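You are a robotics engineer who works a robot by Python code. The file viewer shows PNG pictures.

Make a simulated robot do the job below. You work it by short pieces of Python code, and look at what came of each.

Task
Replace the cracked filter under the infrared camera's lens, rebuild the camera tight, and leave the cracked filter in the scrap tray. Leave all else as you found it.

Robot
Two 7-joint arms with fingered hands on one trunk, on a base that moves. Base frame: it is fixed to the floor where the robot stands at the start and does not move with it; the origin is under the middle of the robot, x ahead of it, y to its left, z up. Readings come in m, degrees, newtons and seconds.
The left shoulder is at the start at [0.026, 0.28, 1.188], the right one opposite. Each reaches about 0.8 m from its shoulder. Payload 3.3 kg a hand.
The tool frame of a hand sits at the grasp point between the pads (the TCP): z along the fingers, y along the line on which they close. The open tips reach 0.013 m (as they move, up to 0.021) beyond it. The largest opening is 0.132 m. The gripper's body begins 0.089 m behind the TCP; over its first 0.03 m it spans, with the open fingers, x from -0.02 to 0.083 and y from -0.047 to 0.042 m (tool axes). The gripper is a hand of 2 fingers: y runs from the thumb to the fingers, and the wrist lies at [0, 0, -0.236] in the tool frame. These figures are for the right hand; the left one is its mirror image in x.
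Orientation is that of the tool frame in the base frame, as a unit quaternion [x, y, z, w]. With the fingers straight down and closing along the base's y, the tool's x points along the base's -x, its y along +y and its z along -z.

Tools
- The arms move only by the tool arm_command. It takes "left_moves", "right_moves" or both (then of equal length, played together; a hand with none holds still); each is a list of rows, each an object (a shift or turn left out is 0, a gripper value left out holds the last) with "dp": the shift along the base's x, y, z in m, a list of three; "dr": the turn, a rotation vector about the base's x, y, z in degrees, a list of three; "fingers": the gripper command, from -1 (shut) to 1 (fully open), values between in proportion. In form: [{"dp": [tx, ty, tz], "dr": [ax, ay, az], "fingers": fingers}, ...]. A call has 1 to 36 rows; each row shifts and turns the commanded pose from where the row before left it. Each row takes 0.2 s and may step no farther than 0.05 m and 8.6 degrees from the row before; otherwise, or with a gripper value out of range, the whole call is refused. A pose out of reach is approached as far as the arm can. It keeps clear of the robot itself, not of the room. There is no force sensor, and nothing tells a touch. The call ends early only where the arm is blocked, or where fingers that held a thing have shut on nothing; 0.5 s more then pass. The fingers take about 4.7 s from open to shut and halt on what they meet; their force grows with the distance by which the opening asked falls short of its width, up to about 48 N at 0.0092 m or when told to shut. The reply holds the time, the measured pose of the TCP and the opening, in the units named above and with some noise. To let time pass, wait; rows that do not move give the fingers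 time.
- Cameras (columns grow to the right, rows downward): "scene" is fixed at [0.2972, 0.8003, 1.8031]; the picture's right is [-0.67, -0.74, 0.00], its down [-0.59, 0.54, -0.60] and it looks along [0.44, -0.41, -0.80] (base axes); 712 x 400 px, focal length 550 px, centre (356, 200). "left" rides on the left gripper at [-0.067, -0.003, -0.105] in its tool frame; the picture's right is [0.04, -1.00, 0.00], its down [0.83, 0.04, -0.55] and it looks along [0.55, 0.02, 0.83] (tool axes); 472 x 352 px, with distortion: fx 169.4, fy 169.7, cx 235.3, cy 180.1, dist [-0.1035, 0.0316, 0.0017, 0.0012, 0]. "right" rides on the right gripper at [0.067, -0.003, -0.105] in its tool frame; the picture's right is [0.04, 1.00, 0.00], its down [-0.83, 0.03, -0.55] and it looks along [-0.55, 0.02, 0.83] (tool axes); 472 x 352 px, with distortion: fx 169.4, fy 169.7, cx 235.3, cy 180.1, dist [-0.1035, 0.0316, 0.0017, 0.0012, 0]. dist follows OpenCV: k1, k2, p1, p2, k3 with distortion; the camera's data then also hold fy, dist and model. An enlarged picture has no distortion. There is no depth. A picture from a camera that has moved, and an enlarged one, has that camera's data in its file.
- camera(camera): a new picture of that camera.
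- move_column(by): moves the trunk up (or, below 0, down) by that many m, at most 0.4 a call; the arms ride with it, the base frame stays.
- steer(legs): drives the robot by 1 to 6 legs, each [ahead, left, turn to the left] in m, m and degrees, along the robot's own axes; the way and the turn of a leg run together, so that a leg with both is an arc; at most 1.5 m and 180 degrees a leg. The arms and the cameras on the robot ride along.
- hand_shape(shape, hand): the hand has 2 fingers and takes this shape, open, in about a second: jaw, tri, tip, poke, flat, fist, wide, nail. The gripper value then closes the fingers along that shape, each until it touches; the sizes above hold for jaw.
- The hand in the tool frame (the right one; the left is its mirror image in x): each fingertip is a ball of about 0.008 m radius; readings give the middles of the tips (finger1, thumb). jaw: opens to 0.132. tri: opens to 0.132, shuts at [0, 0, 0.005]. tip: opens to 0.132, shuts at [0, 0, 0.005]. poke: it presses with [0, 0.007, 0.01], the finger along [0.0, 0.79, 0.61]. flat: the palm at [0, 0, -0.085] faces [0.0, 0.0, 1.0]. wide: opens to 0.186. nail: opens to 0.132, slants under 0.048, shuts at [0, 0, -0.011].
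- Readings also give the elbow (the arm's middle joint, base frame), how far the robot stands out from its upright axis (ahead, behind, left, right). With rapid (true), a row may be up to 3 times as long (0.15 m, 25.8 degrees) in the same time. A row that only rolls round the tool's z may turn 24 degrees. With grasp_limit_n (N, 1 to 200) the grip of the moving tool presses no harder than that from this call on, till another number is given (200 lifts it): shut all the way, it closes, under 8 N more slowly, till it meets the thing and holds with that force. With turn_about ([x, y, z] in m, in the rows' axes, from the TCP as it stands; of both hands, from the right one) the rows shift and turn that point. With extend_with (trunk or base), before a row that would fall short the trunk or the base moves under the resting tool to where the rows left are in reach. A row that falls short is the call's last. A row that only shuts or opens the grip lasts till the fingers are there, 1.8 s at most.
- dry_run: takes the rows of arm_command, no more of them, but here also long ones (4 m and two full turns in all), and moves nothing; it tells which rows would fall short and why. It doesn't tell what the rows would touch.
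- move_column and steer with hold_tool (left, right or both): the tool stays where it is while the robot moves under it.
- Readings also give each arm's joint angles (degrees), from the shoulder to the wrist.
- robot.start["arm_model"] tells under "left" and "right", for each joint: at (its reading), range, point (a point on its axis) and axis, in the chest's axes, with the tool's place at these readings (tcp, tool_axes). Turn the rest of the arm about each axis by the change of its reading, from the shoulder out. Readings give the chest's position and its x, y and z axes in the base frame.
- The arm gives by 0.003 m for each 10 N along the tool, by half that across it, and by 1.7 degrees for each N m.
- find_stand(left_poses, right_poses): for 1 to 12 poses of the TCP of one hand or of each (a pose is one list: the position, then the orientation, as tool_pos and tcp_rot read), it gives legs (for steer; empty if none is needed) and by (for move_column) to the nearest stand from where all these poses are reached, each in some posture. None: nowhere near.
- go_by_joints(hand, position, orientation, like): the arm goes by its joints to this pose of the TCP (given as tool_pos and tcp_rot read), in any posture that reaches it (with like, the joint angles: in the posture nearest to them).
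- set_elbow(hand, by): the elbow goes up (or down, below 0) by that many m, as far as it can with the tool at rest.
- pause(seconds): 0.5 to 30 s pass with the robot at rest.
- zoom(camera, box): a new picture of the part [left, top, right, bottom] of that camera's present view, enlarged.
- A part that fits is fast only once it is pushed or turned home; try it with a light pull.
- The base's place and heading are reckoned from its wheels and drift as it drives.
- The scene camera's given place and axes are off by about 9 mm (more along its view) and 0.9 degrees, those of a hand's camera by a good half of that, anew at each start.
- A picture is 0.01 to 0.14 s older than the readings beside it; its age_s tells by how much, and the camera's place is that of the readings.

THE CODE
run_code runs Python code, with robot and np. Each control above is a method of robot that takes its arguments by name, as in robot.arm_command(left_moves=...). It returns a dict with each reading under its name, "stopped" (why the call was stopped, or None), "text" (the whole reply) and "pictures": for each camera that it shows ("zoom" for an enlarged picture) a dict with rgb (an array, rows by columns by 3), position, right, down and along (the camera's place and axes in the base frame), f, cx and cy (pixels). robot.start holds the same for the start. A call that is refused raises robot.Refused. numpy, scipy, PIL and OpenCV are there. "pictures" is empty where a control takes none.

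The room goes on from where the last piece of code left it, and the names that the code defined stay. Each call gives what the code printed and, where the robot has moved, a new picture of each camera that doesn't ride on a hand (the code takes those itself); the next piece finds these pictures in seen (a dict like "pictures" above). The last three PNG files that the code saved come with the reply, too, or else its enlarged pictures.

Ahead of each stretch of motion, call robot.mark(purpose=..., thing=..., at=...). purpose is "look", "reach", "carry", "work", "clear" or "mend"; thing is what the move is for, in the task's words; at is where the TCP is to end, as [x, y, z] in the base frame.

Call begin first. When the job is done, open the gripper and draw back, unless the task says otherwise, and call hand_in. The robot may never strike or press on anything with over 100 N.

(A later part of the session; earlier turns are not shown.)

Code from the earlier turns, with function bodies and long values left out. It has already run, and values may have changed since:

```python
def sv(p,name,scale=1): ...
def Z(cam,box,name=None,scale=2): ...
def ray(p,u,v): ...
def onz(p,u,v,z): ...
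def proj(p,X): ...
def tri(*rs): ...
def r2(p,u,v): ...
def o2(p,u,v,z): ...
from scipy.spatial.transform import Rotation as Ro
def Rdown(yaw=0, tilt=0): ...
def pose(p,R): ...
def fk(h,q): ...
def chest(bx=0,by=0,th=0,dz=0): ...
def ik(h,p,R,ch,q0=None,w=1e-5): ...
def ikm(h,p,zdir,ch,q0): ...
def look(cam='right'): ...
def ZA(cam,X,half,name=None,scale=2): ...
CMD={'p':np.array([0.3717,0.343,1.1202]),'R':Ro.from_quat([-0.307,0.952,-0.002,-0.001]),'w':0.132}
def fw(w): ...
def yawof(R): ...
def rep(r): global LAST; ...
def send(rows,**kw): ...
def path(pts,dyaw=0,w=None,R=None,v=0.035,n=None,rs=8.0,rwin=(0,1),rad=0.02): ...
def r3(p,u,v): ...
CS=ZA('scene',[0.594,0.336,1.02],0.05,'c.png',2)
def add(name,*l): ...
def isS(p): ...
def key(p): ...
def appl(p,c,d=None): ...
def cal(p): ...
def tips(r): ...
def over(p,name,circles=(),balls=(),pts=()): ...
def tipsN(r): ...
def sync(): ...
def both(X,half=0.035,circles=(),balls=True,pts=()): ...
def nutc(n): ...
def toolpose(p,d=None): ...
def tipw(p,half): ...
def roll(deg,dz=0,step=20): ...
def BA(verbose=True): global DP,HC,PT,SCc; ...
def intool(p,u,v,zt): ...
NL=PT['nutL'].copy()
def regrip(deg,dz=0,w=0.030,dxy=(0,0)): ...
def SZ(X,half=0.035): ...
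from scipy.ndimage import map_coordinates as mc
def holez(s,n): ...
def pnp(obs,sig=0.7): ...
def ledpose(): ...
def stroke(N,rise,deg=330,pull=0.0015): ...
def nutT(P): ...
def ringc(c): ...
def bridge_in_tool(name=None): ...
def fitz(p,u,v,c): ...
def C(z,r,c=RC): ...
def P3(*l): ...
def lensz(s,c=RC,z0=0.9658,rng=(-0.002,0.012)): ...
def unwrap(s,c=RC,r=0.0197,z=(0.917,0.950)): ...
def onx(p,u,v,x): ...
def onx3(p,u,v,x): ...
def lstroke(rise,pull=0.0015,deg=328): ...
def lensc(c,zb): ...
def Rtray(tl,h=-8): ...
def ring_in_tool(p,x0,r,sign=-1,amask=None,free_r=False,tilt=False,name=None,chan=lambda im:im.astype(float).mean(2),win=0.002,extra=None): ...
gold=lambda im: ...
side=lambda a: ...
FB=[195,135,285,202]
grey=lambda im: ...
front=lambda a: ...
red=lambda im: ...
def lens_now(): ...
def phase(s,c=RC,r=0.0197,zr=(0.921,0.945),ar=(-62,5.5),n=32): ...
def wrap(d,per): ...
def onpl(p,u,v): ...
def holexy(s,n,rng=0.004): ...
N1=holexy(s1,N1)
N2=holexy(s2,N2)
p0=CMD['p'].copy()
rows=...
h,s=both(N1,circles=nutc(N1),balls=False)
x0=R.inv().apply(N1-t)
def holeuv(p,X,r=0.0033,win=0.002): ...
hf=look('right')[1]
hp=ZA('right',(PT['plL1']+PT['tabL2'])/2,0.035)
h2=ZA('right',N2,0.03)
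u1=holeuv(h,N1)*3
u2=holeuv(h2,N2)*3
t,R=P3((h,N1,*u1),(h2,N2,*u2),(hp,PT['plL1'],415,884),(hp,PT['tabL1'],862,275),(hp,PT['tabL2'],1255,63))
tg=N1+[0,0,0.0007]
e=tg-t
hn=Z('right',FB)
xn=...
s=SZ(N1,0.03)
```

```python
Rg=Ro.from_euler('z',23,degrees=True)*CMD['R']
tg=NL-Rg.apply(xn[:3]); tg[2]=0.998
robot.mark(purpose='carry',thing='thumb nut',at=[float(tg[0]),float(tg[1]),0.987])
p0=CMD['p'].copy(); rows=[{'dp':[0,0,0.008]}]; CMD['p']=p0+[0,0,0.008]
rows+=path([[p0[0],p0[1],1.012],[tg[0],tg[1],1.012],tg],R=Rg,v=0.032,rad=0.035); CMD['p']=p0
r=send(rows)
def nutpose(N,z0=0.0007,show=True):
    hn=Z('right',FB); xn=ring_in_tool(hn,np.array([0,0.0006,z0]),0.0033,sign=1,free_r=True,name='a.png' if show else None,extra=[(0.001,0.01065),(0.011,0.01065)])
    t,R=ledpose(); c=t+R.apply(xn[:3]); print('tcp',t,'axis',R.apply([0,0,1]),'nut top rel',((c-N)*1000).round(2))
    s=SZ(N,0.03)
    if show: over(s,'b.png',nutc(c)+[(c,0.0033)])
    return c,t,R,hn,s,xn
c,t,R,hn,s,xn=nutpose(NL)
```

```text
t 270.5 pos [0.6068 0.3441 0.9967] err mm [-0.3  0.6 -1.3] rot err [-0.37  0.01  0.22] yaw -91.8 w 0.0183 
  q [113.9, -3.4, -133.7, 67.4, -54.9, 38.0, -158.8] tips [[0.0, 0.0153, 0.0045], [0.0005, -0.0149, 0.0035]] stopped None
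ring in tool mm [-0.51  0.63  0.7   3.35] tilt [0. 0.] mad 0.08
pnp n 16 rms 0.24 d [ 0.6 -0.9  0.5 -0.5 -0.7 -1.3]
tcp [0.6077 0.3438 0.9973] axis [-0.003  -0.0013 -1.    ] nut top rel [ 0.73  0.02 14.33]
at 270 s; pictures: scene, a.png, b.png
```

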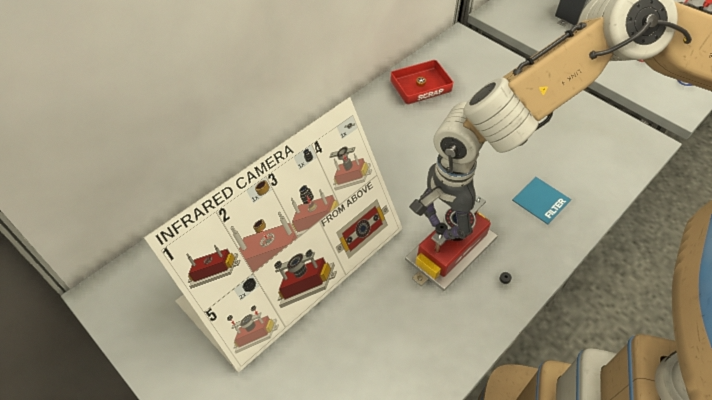

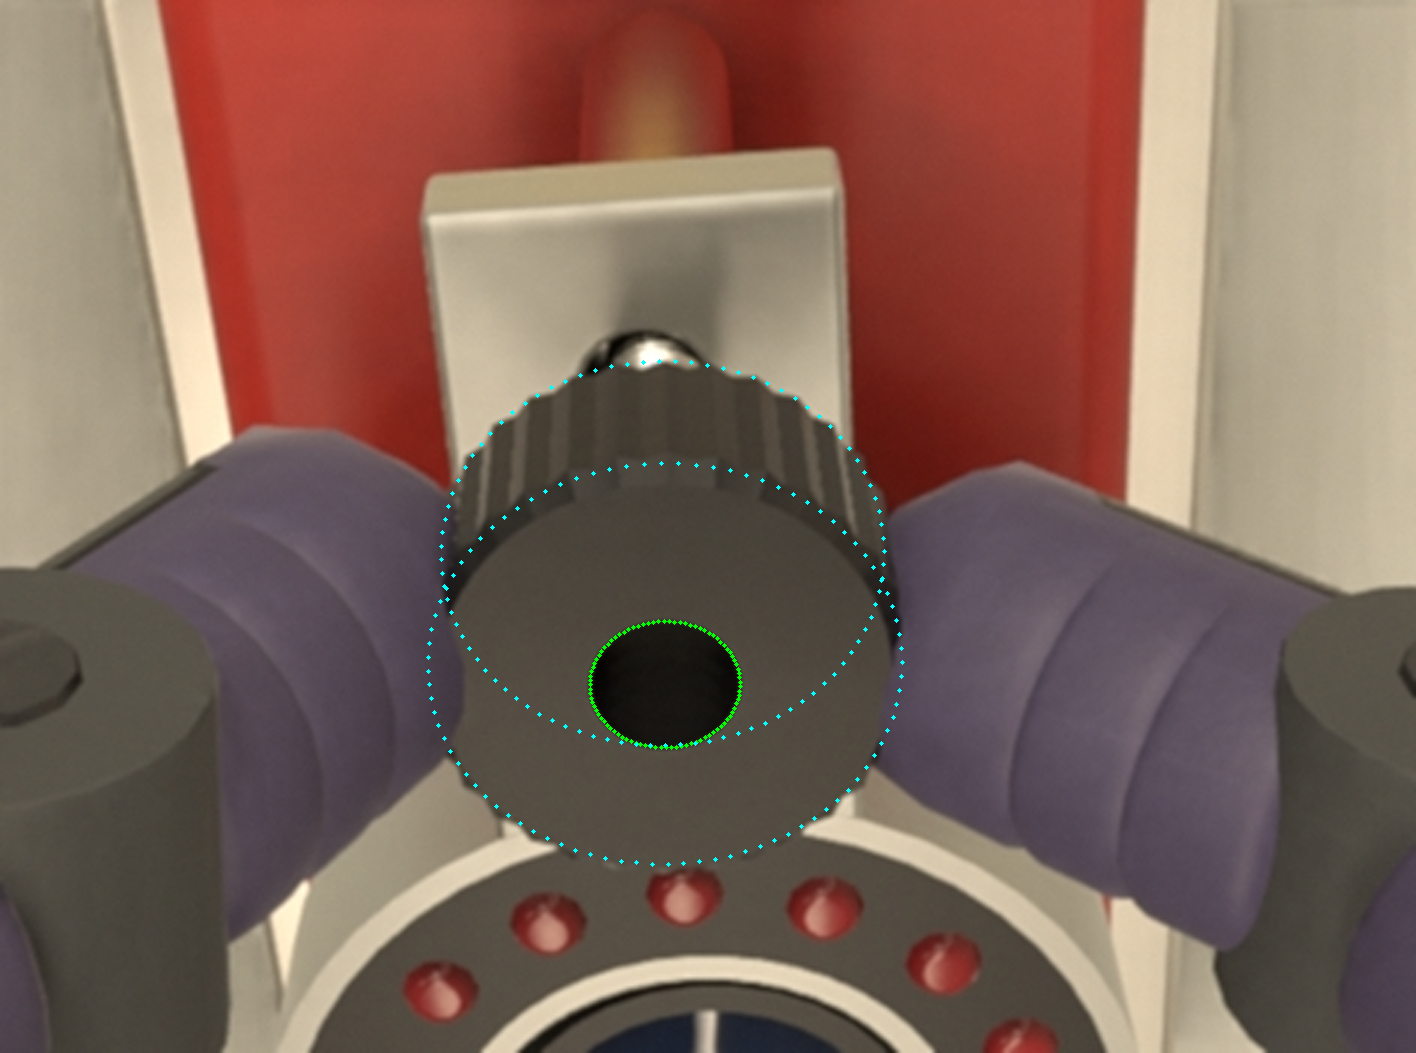

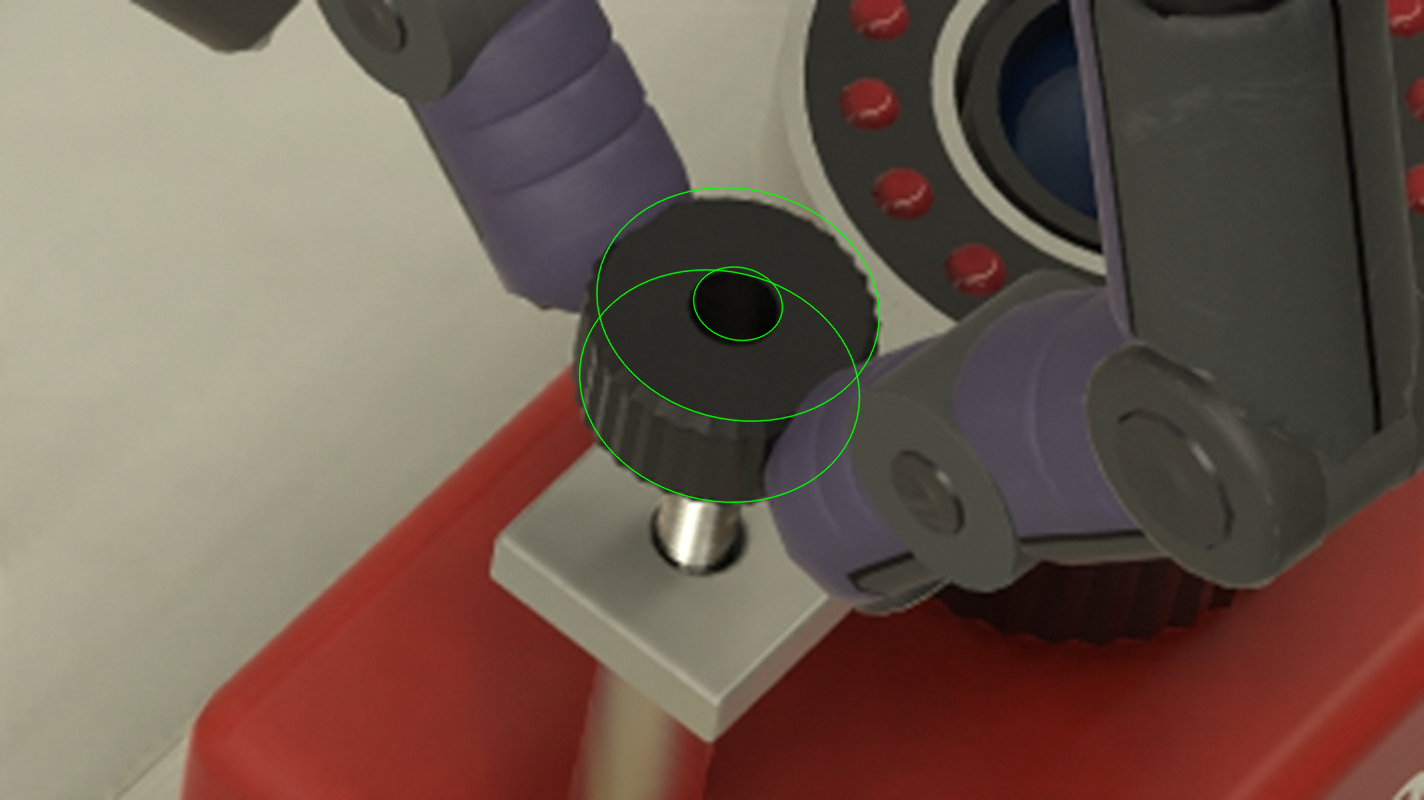

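```python
CMD['p']=t.copy()
r=send([{'dp':[-0.0007,-0.0001,-0.002]},{'dp':[0,0,-0.002]},{'dp':[0,0,-0.002]},{'dp':[0,0,-0.002]}])
c,t,R,hn,s,xn=nutpose(NL); print(holez(s,NL))
```

```text
t 271.5 pos [0.6077 0.3426 0.9884] err mm [ 0.7 -1.1 -0.9] rot err [-0.37  0.01  0.22] yaw -91.8 w 0.0183 
  q [112.9, -3.2, -133.8, 67.7, -54.4, 36.8, -158.4] tips [[0.0, 0.0153, 0.0045], [0.0005, -0.0149, 0.0035]] stopped None
ring in tool mm [-0.52  0.63  0.7   3.34] tilt [0. 0.] mad 0.06
pnp n 16 rms 0.18 d [ 1.5 -0.4  0.   0.  -1.2 -0.9]
tcp [0.6078 0.3424 0.9889] axis [-0.0021 -0.0003 -1.    ] nut top rel [ 0.81 -1.43  5.86]
(22.0, 7.3)
at 272 s; pictures: scene, a.png, b.png
```

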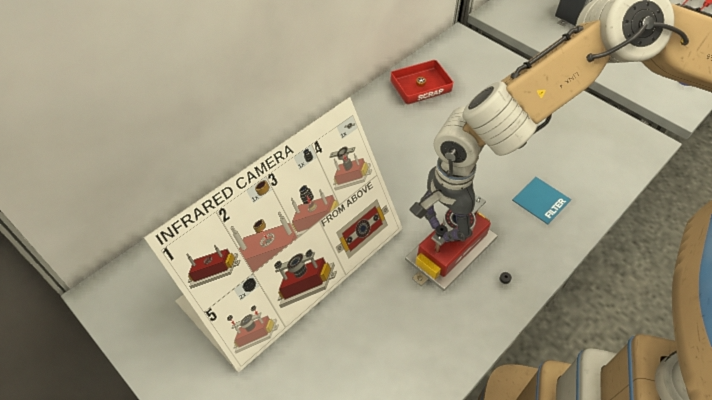

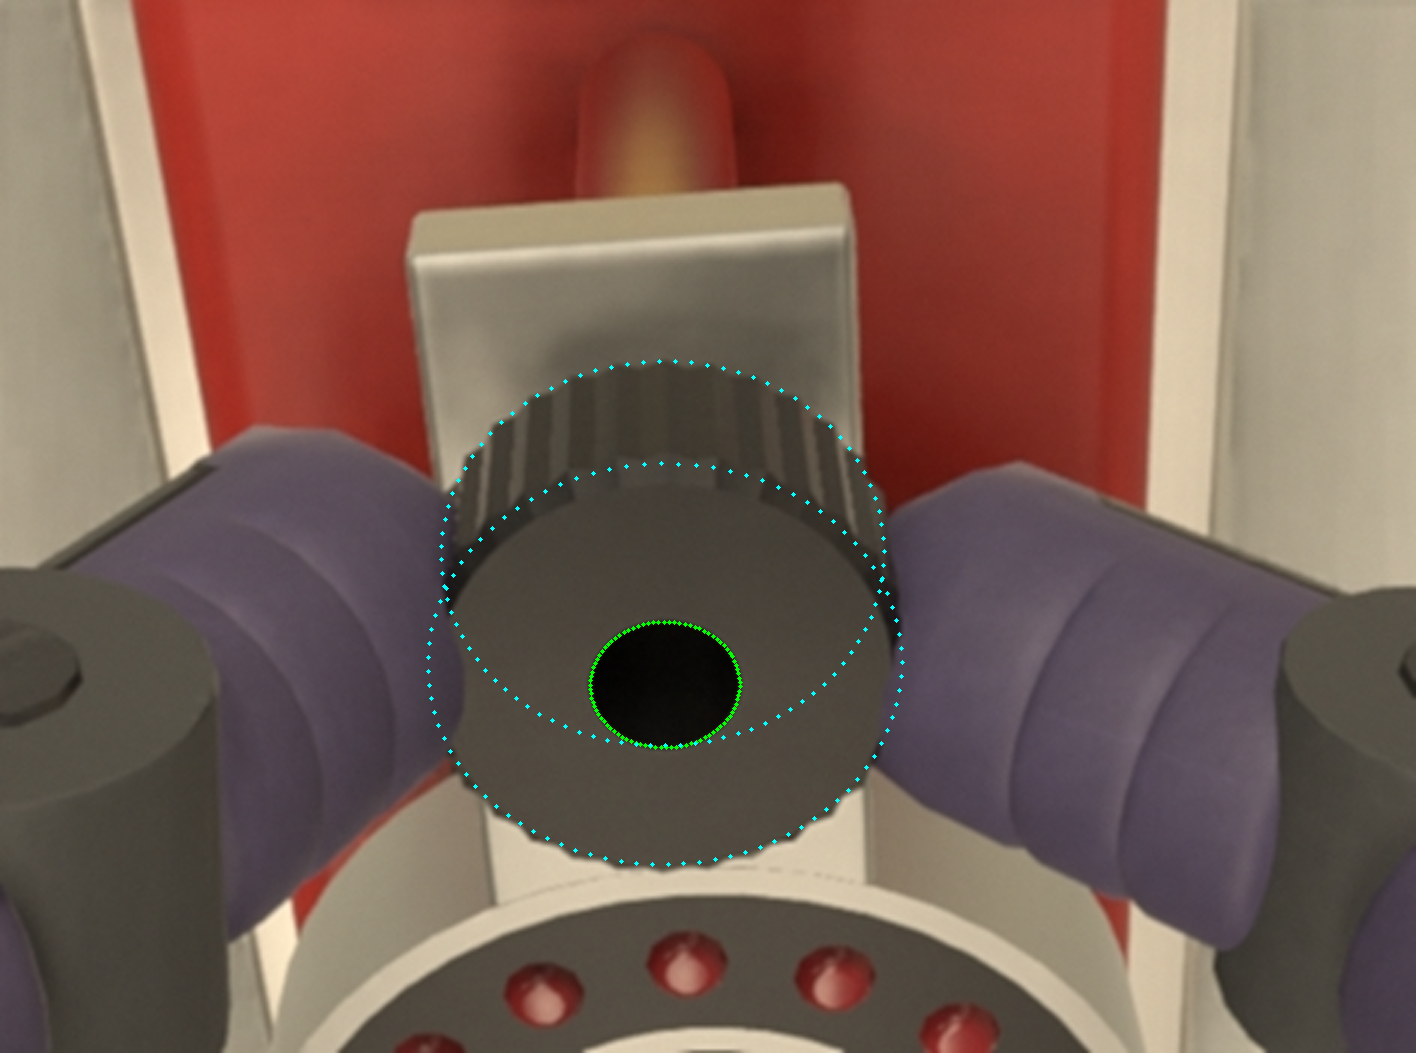

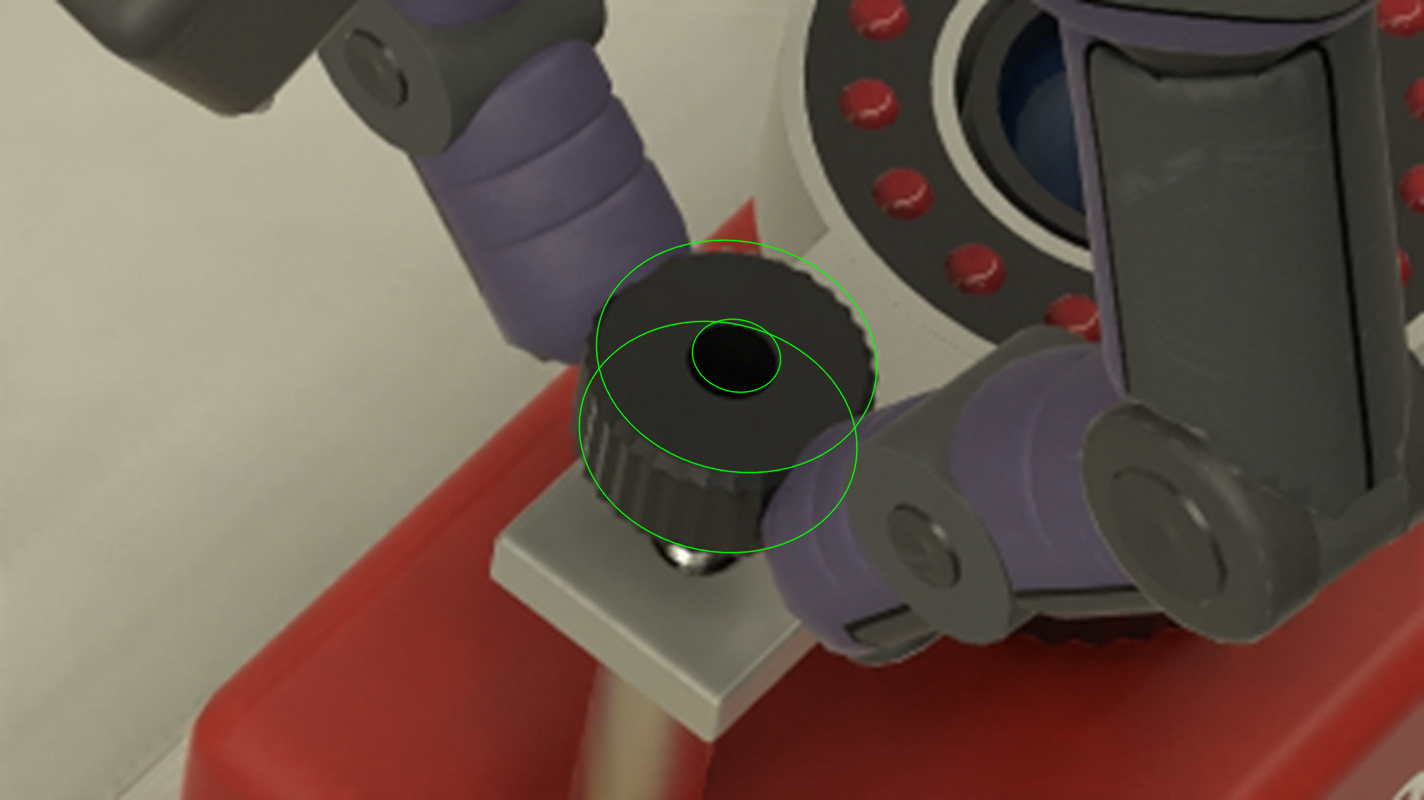

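```python
CMD['p']=t.copy()
r=send([{'dp':[-0.0006,0.0011,-0.001]},{'dp':[0,0,-0.0016]}])
c,t,R,hn,s,xn=nutpose(NL); print(holez(s,NL))
```

```text
t 272.3 pos [0.6052 0.3424 0.9867] err mm [-2.  -1.1  0.4] rot err [-0.37  0.01  0.22] yaw -91.8 w 0.0183 
  q [112.7, -3.2, -133.8, 67.8, -54.3, 36.5, -158.3] tips [[0.0, 0.0153, 0.0045], [-0.0001, -0.0145, 0.0045]] stopped None
ring in tool mm [-0.52  0.71  0.7   3.35] tilt [0. 0.] mad 0.08
pnp n 16 rms 0.18 d [ 0.9  0.1  0.5 -0.3 -0.9 -1. ]
tcp [0.6072 0.3425 0.9868] axis [-0.0017  0.0008 -1.    ] nut top rel [ 0.33 -1.27  3.81]
(18.6, 4.6)
at 272 s; pictures: scene, a.png, b.png
```

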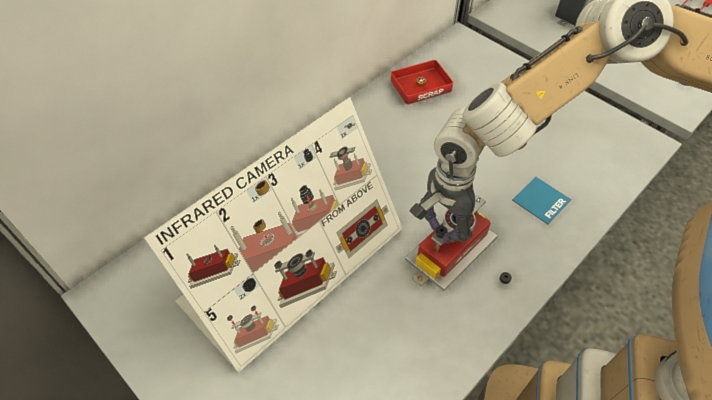

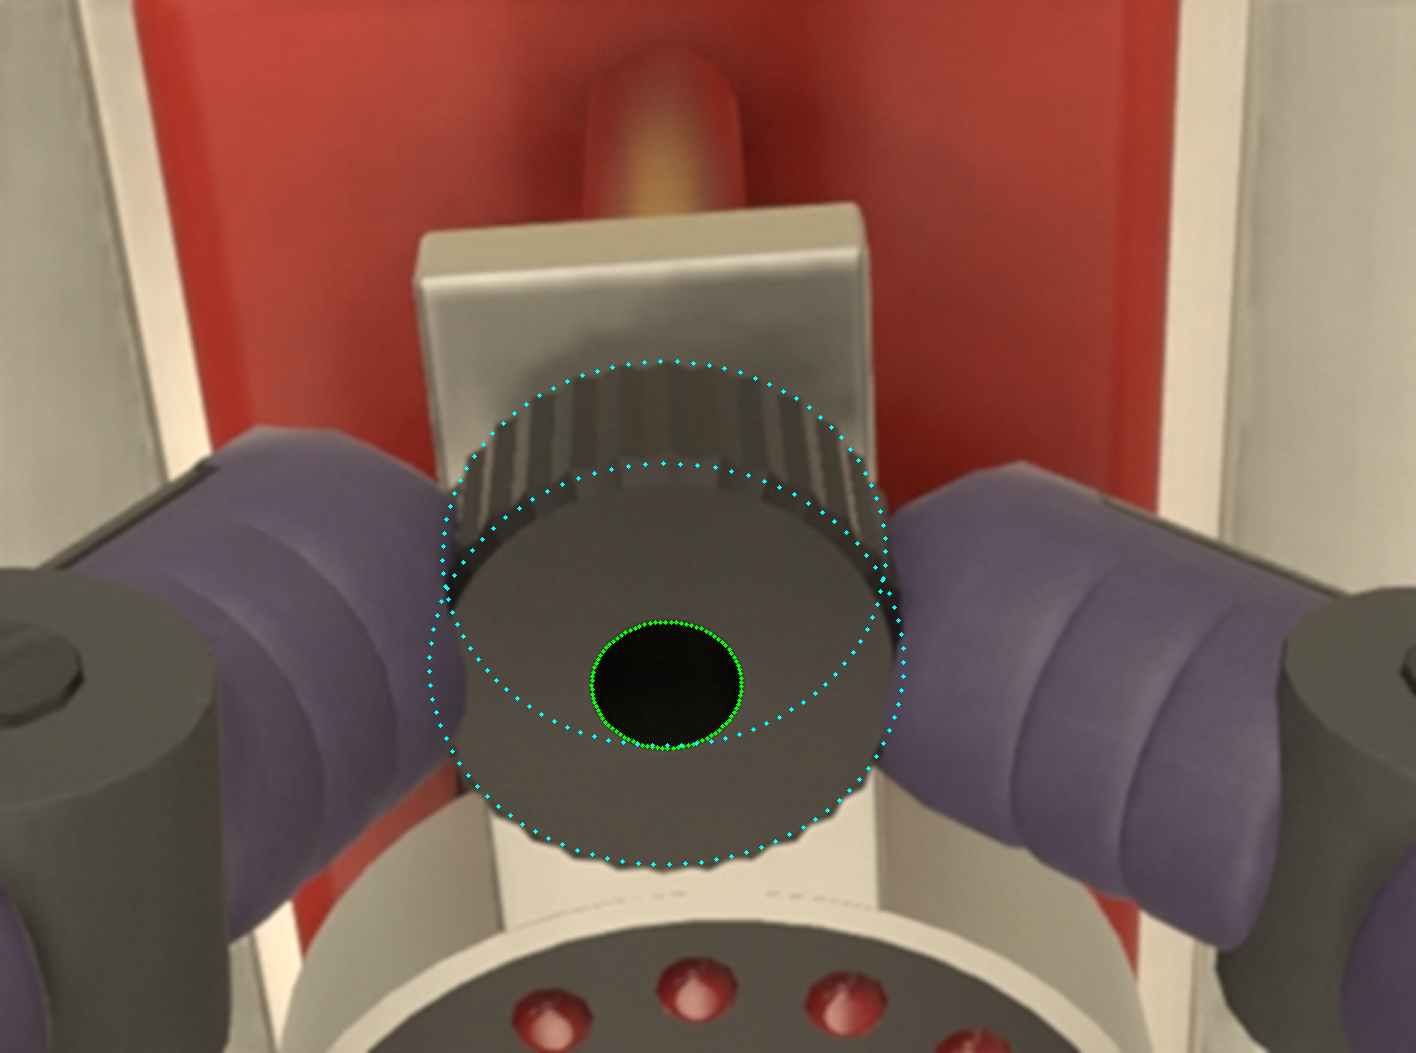

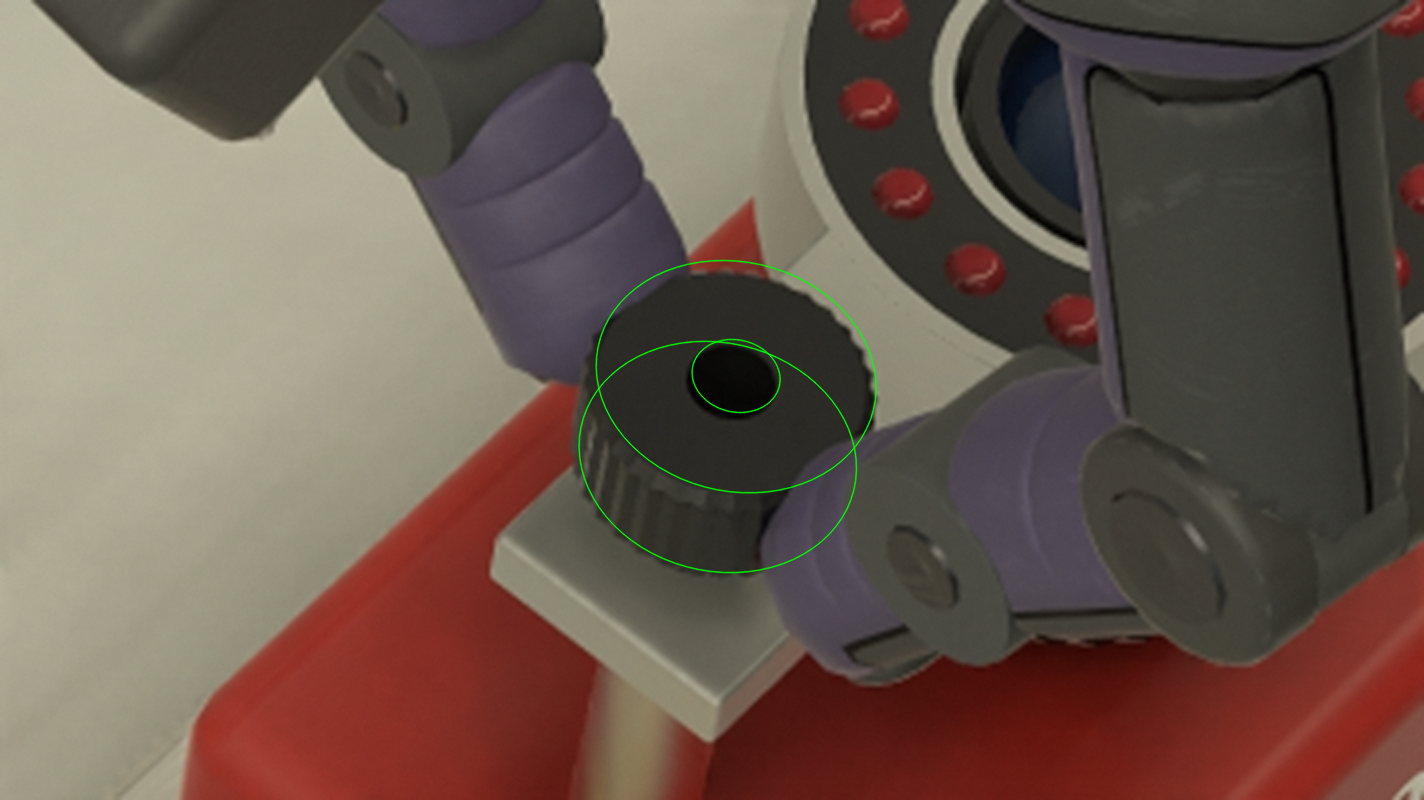

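```python
robot.mark(purpose='work',thing='thumb nut',at=(NL+[0,0,0.0005]).tolist())
rows=[{'dp':[0,0.0005,-0.0006],'dr':[0,0,-8]}]+roll(-162,-0.0006,step=18)
r=send(rows,grasp_limit_n=30)
hn=Z('right',FB); xn=ring_in_tool(hn,np.array([0,0.0006,0.0007]),0.0033,sign=1,free_r=True,name='a.png',extra=[(0.001,0.01065),(0.011,0.01065)])
t,R=ledpose(); print(t,((t+R.apply(xn[:3])-NL)*1000).round(2))
s=SZ(NL,0.03); q,z=holez(s,NL); print(q,z); over(s,'b.png',nutc(NL+[0,0,z/1000])+[(NL+[0,0,z/1000],0.0033)])
```

```text
t 274.8 pos [0.6078 0.3441 0.9844] err mm [ 0.6  0.1 -0.7] rot err [-0.06  0.11  0.6 ] yaw 98.6 w 0.0183 
  q [104.9, -1.7, -117.1, 58.4, -73.9, 26.0, -2.4] tips [[0.0, 0.0153, 0.0045], [-0.0001, -0.0145, 0.0045]] stopped None
ring in tool mm [-0.43  0.81  0.7   3.34] tilt [0. 0.] mad 0.05
pnp n 12 rms 0.19 d [ 1.2 -0.4  0.5 -0.3 -0.6 -1.2]
[0.609  0.3431 0.9856] [0.57 0.09 2.54]
18.1 3.85
at 275 s; pictures: scene, a.png, b.png
```

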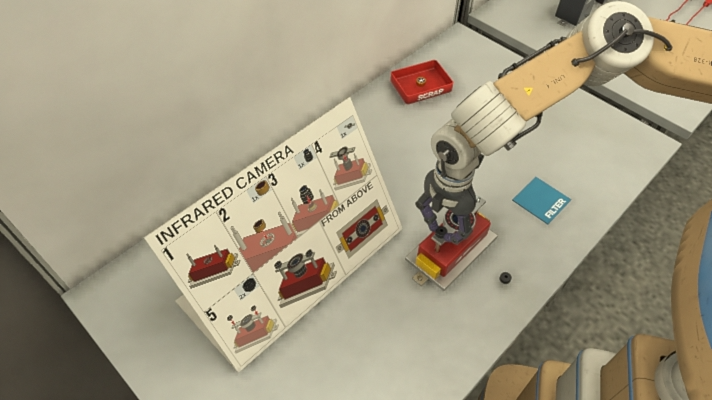

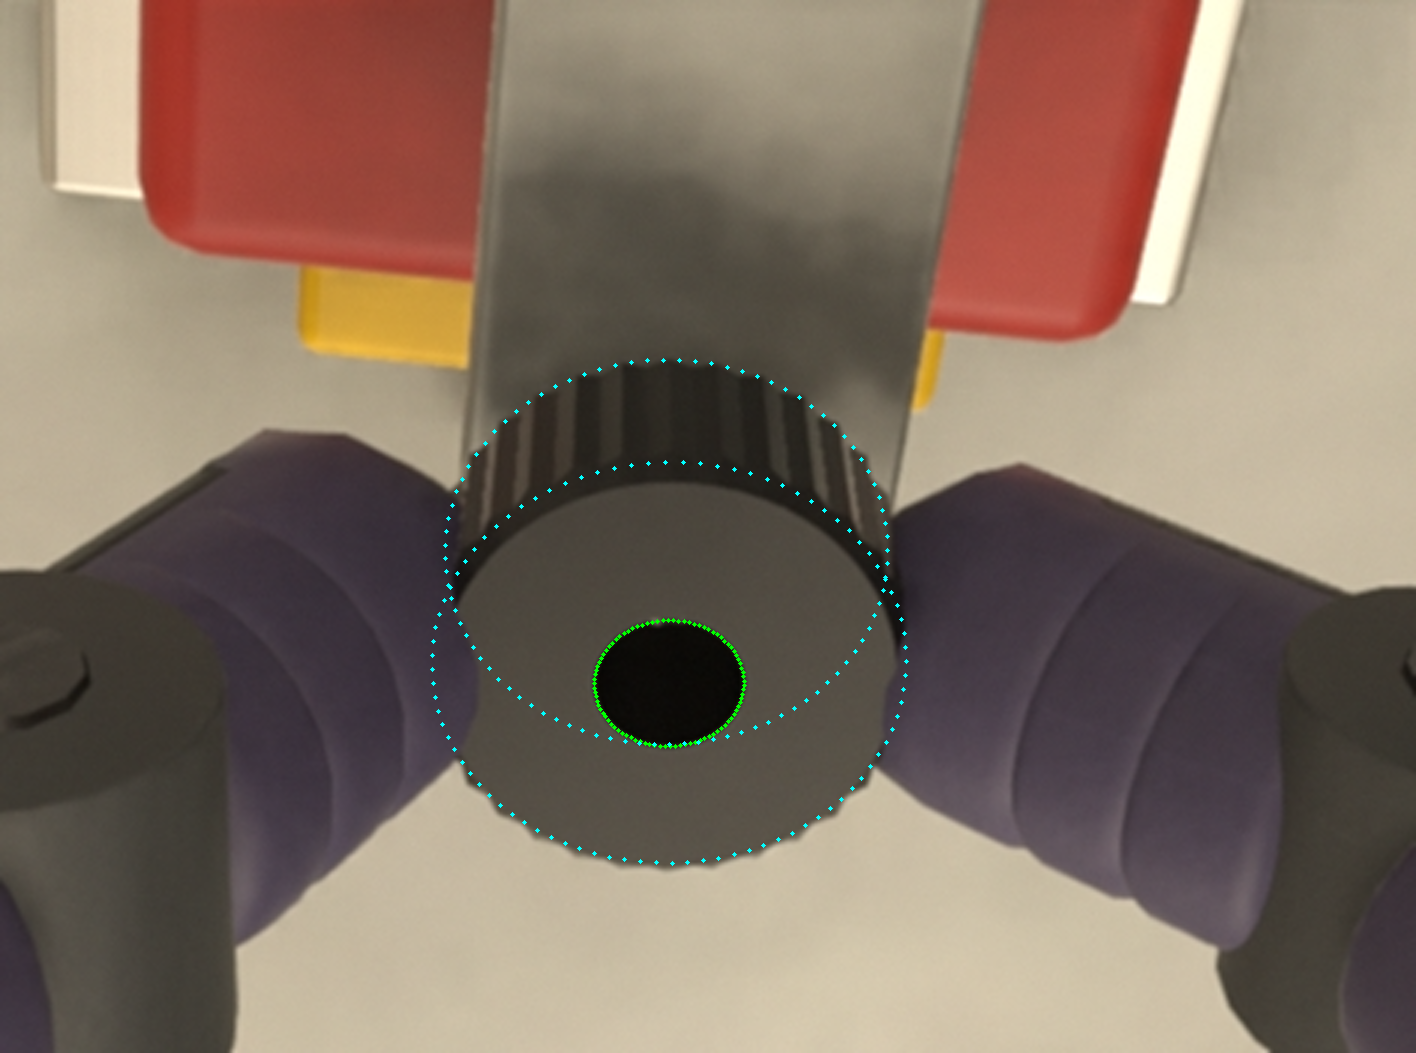

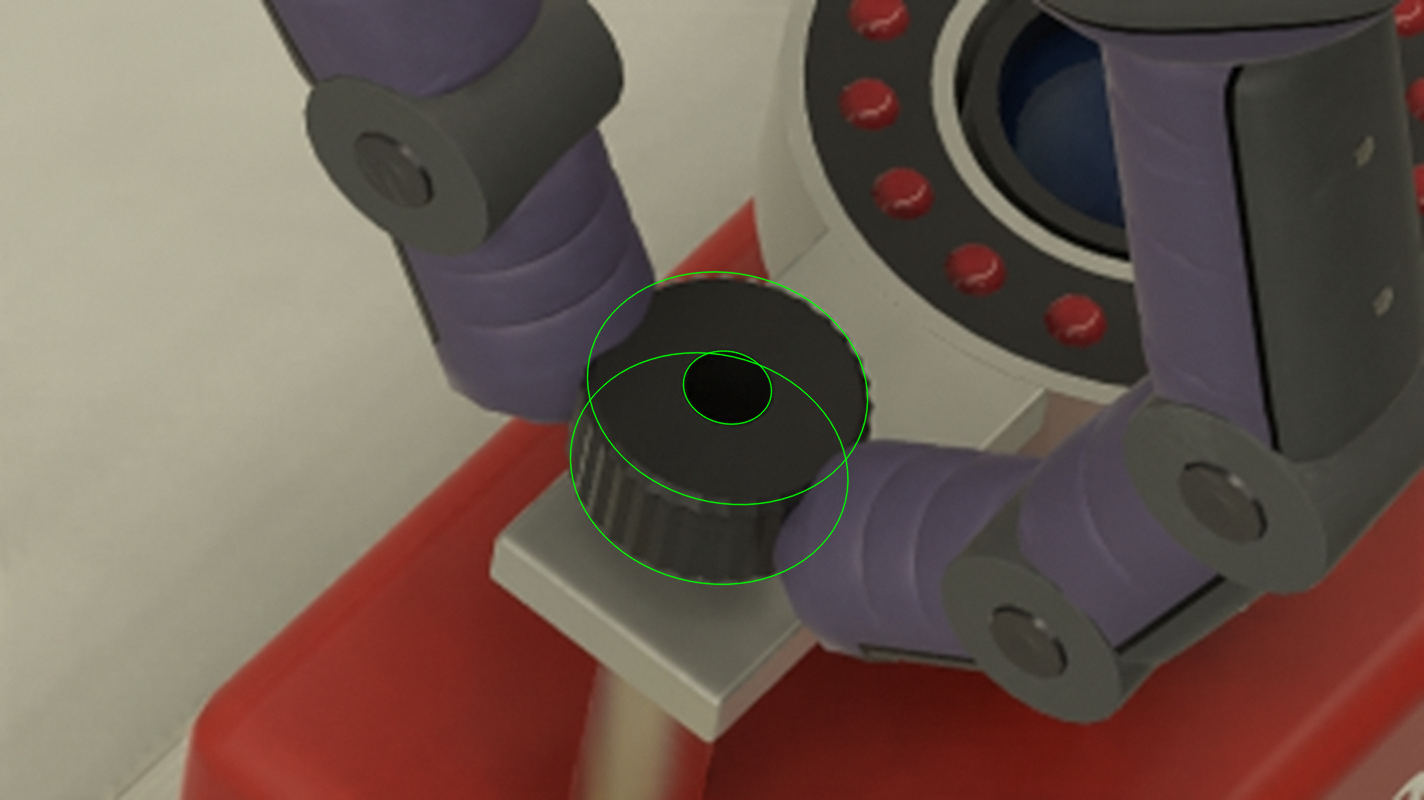

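```python
def back(deg,dz=0,w=0.030,dxy=(0,0)): return regrip(deg,dz,w,dxy)[:-1]
def chk(N,show=True):
    t,R=ledpose(); s=SZ(N,0.03); q,z=holez(s,N); print('== tcp rel',((t-N)*1000).round(2),'rise',q,z)
    if show: over(s,'b.png',nutc(N+[0,0,z/1000])+[(N+[0,0,z/1000],0.0033)])
    return t,R,s,z
r=send(roll(-158,-0.0004,step=20)+back(328,0.0008))
t,R,s,z=chk(NL)
```

```text
t 280.5 pos [0.6061 0.3444 0.9867] err mm [-1.1  0.4  1.2] rot err [-0.12  0.08  0.7 ] yaw -91.3 w 0.031 
  q [113.8, -4.2, -137.2, 68.7, -49.7, 38.1, -155.7] tips [[0.0009, 0.0229, 0.0048], [-0.0003, -0.0227, 0.0037]] stopped None
pnp n 16 rms 0.24 d [ 0.7  0.4  0.9 -0.1 -0.7 -1.3]
== tcp rel [-0.84  0.93  3.65] rise 20.8 3.4
at 280 s; pictures: scene, b.png
```

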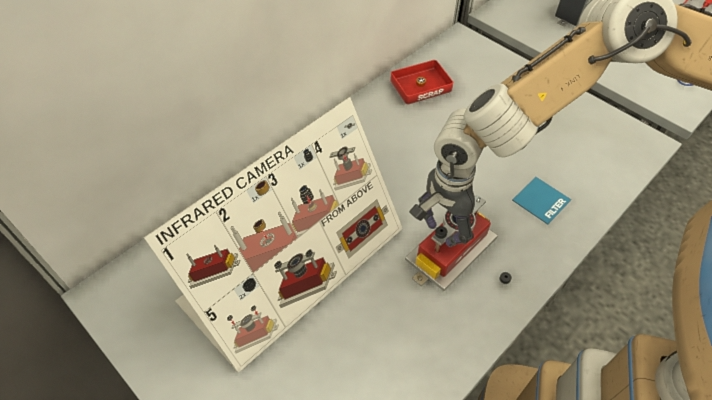

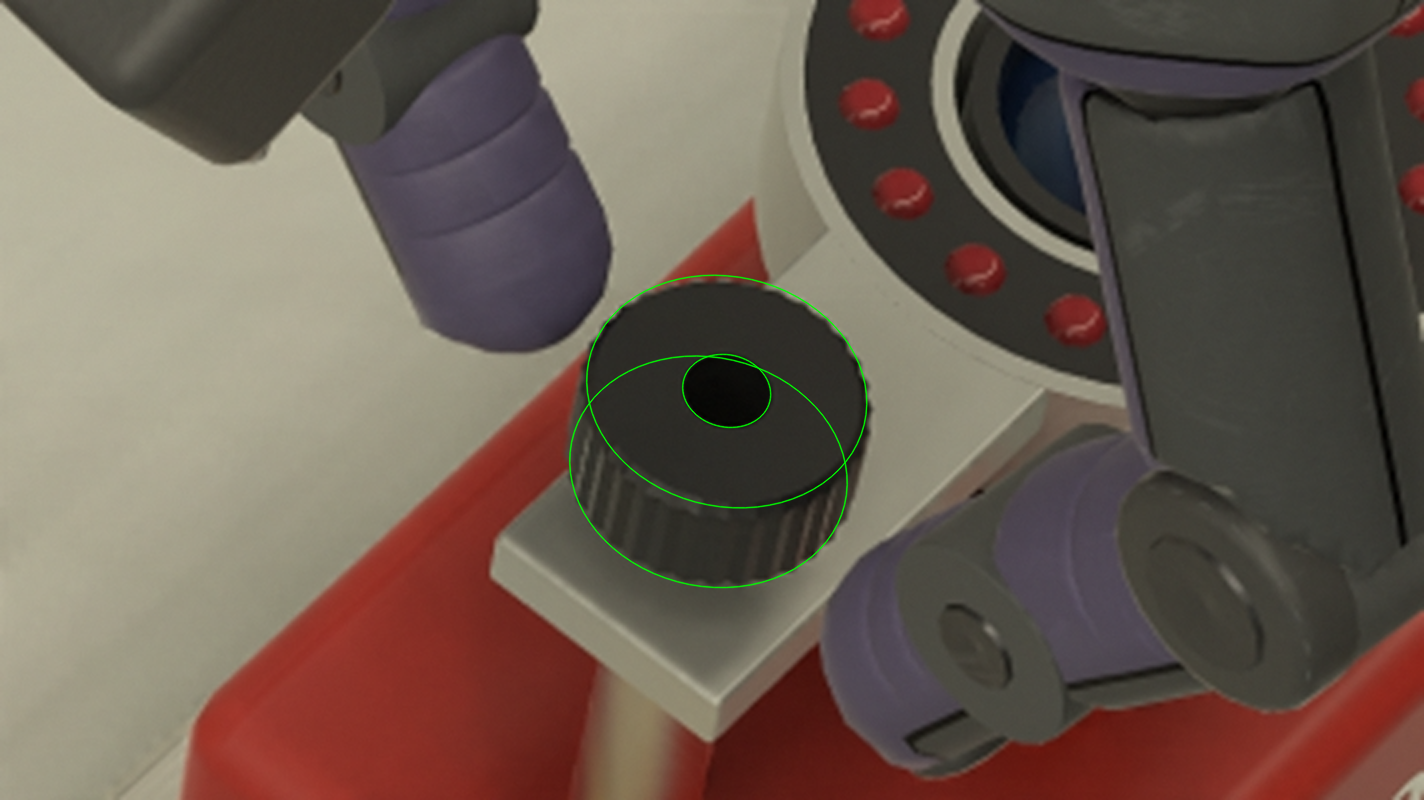

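```python
def screw(N,t,z,base,deg=328,first=False):
    e=N+[0,0,(z-base)/1000+0.0004]-t
    rows=roll(-deg,-deg/360000-0.0003,step=22)
    for w in rows[:2]: w['dp']=[e[0]*0.25,e[1]*0.25,w['dp'][2]]
    return send([{'fingers':-1}]+rows+back(deg,0.0003+e[2]*0.5))
for i in range(3):
    z0=z
    r=screw(NL,t,z,0.3); t,R,s,z=chk(NL)
    if r['stopped'] or abs(z0-z-0.91)>0.2: break
```

```text
t 288.6 pos [0.6067 0.3445 0.9844] err mm [-0.9  1.  -0.1] rot err [-0.45 -0.08  0.79] yaw -91.2 w 0.0298 
  q [113.6, -4.6, -137.6, 68.7, -49.3, 37.9, -155.4] tips [[0.0009, 0.0229, 0.0048], [-0.0009, -0.0234, 0.0052]] stopped None
pnp n 16 rms 0.27 d [ 1.  -1.5  0.4 -0.3 -1.  -2.1]
== tcp rel [-0.99  0.7   1.73] rise 18.9 2.5
t 297.0 pos [0.6048 0.3438 0.9845] err mm [-3.3  0.6  0.5] rot err [-0.37 -0.32  0.38] yaw -91.6 w 0.0283 
  q [113.3, -3.8, -135.9, 68.9, -51.3, 36.9, -156.1] tips [[-0.0002, 0.0229, 0.0055], [0.0006, -0.0243, 0.0052]] stopped None
pnp n 16 rms 0.15 d [ 0.4 -0.2  0.6 -0.4 -0.5 -1. ]
== tcp rel [-0.89 -0.49  1.68] rise 17.1 1.6
t 305.1 pos [0.6066 0.3432 0.9818] err mm [-2.  -0.2 -1.3] rot err [-0.2   0.    0.62] yaw -91.4 w 0.0309 
  q [112.9, -3.6, -135.9, 68.6, -51.2, 36.7, -156.6] tips [[0.0004, 0.023, 0.0057], [0.0006, -0.0243, 0.0052]] stopped None
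pnp n 16 rms 0.2 d [ 1.1 -0.4  0.6 -0.2 -1.3 -1.1]
== tcp rel [-0.14 -0.2  -0.29] rise 13.0 0.75
at 305 s; pictures: scene, b.png
```

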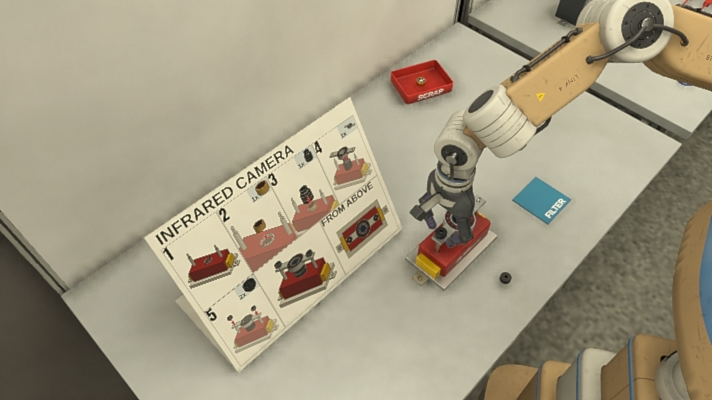

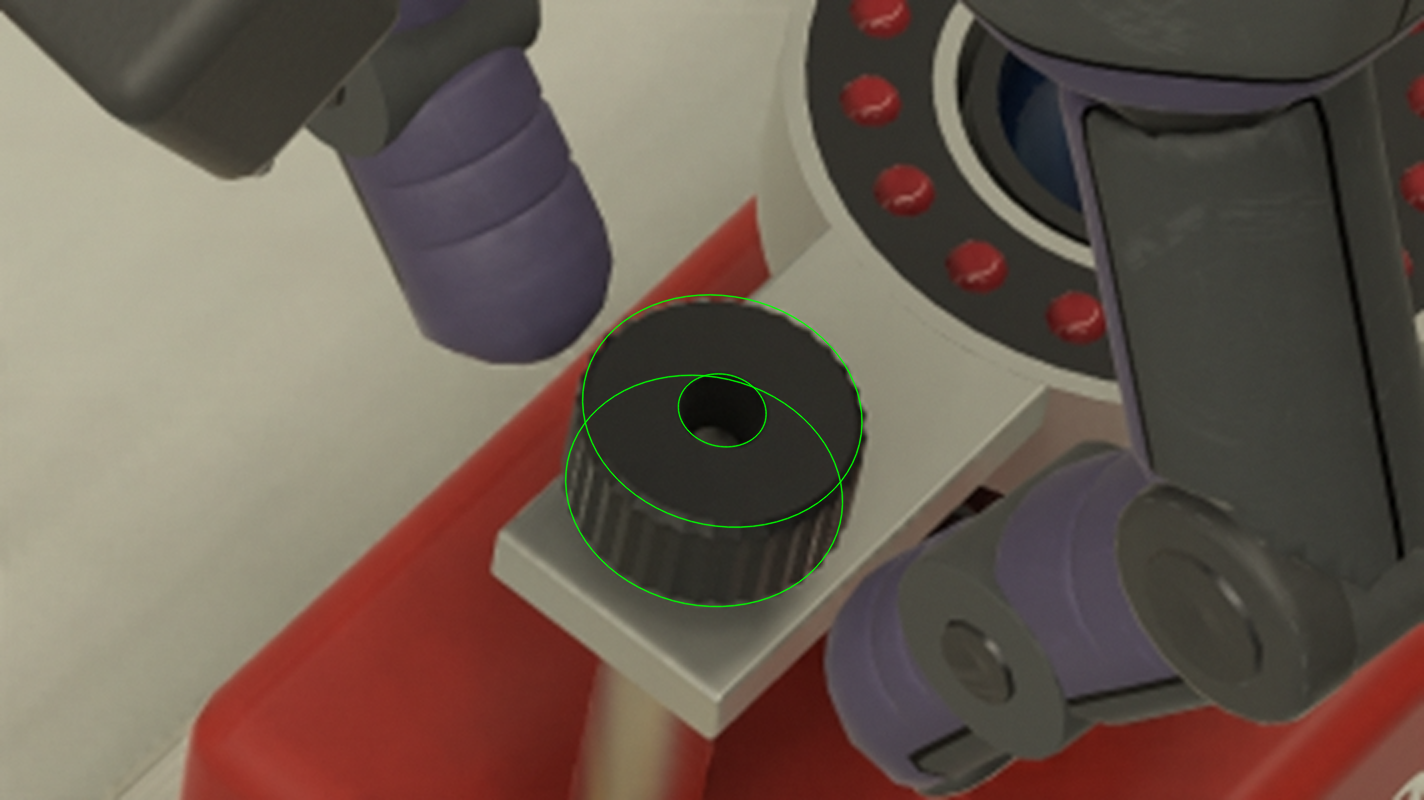

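```python
def nutphase(n=32,z0=0.0003,name=None,spec=False):
    hn=Z('right',[207,150,265,193]); import io,contextlib
    with contextlib.redirect_stdout(io.StringIO()):
        xn=ring_in_tool(hn,np.array([0,0.0006,z0]),0.0033,sign=1,free_r=True)
    q=appl(hn,HC); t,R=toolpose(hn,np.zeros(6)); g=hn['rgb'].astype(float).mean(2); out=[]
    for a0,zs,rs in ((0,np.linspace(0.003,0.009,15),[0.0105]),(180,[0.001],np.linspace(0.0098,0.0113,15)),(0,[0.0105],np.linspace(0.0098,0.0115,15))):
        a=np.radians(a0+np.linspace(-50,50,300))
        G=np.mean([mc(g,(proj(q,t+R.apply(xn[:3]+np.stack([r*np.cos(a),r*np.sin(a),0*a+z],1)))-.5).T[::-1],order=1) for z in zs for r in rs],0)
        G=G-np.polyval(np.polyfit(a,G,4),a)
        if spec: print([(k,round(abs((G*np.hanning(300)*np.exp(1j*k*a)).sum())/150,2)) for k in range(20,44,2)])
        F=(G*np.hanning(300)*np.exp(1j*n*a)).sum(); out+=[np.degrees(np.angle(F))/n,abs(F)/150]
    if name: sv(hn,name,3)
    print('nut',(xn[:2]*1000).round(2),'phase side/far/near',np.round(out,2)); return np.array(out),hn
def sph(N):
    s=SZ(N,0.03); return s,phase(s,N,0.0105,(N[2]-0.009,N[2]-0.002),(-50,50),32)
nutphase(spec=True)
print('orig',phase(CS,NL,0.0105,(NL[2]-0.009,NL[2]-0.002),(-50,50),32),holez(CS,NL),'now',sph(NL)[1])
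r=send([{'dp':[0,0,0.0008]},{'fingers':-1}])
ph0,_=nutphase(name='a.png')
r=send(roll(-88,-0.00025,step=22))
ph1,_=nutphase(name='c.png'); t,R,s,z=chk(NL)
```

```text
[(20, np.float64(0.28)), (22, np.float64(0.04)), (24, np.float64(1.07)), (26, np.float64(2.15)), (28, np.float64(1.94)), (30, np.float64(0.29)), (32, np.float64(1.41)), (34, np.float64(1.79)), (36, np.float64(1.02)), (38, np.float64(0.21)), (40, np.float64(0.13)), (42, np.float64(0.24))]
[(20, np.float64(0.13)), (22, np.float64(0.14)), (24, np.float64(0.39)), (26, np.float64(0.1)), (28, np.float64(1.89)), (30, np.float64(4.44)), (32, np.float64(5.83)), (34, np.float64(4.84)), (36, np.float64(2.33)), (38, np.float64(0.3)), (40, np.float64(0.63)), (42, np.float64(0.45))]
[(20, np.float64(0.33)), (22, np.float64(0.19)), (24, np.float64(0.73)), (26, np.float64(0.89)), (28, np.float64(0.45)), (30, np.float64(1.14)), (32, np.float64(1.74)), (34, np.float64(1.46)), (36, np.float64(0.7)), (38, np.float64(0.27)), (40, np.float64(0.3)), (42, np.float64(0.2))]
nut [-0.96  0.75] phase side/far/near [-2.18  1.41 -3.01  5.83 -2.08  1.74]
orig (0.4056662458545855, 0.5054521374139163) (9.3, 0.35) now (3.154537117713357, 0.75792036854042)
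t 307.2 pos [0.6065 0.3442 0.9829] err mm [-2.1  0.8 -1. ] rot err [-0.36  0.    0.54] yaw -91.5 w 0.018 
  q [112.9, -3.8, -136.0, 68.4, -51.4, 37.0, -156.7] tips [[0.0001, 0.0155, 0.0033], [0.0004, -0.0153, 0.0043]] stopped None
nut [-0.29  0.95] phase side/far/near [-2.77  1.05 -3.52  5.69 -2.56  1.46]
t 309.0 pos [0.6071 0.3446 0.9832] err mm [-1.5  1.2 -0.5] rot err [-0.4   0.13  0.34] yaw -179.7 w 0.0177 
  q [104.5, -1.1, -117.2, 59.5, -72.8, 25.4, -83.5] tips [[0.0001, 0.0155, 0.0033], [0.0004, -0.0153, 0.0043]] stopped None
nut [-0.2   0.91] phase side/far/near [-2.36  1.4  -4.95  2.95 -2.12  0.71]
pnp n 12 rms 0.51 d [-0.4  0.5  0.8 -0.1 -0.3 -1. ]
== tcp rel [0.5  0.54 0.49] rise 5.8 10.3
at 309 s; pictures: scene, a.png, c.png, b.png
```

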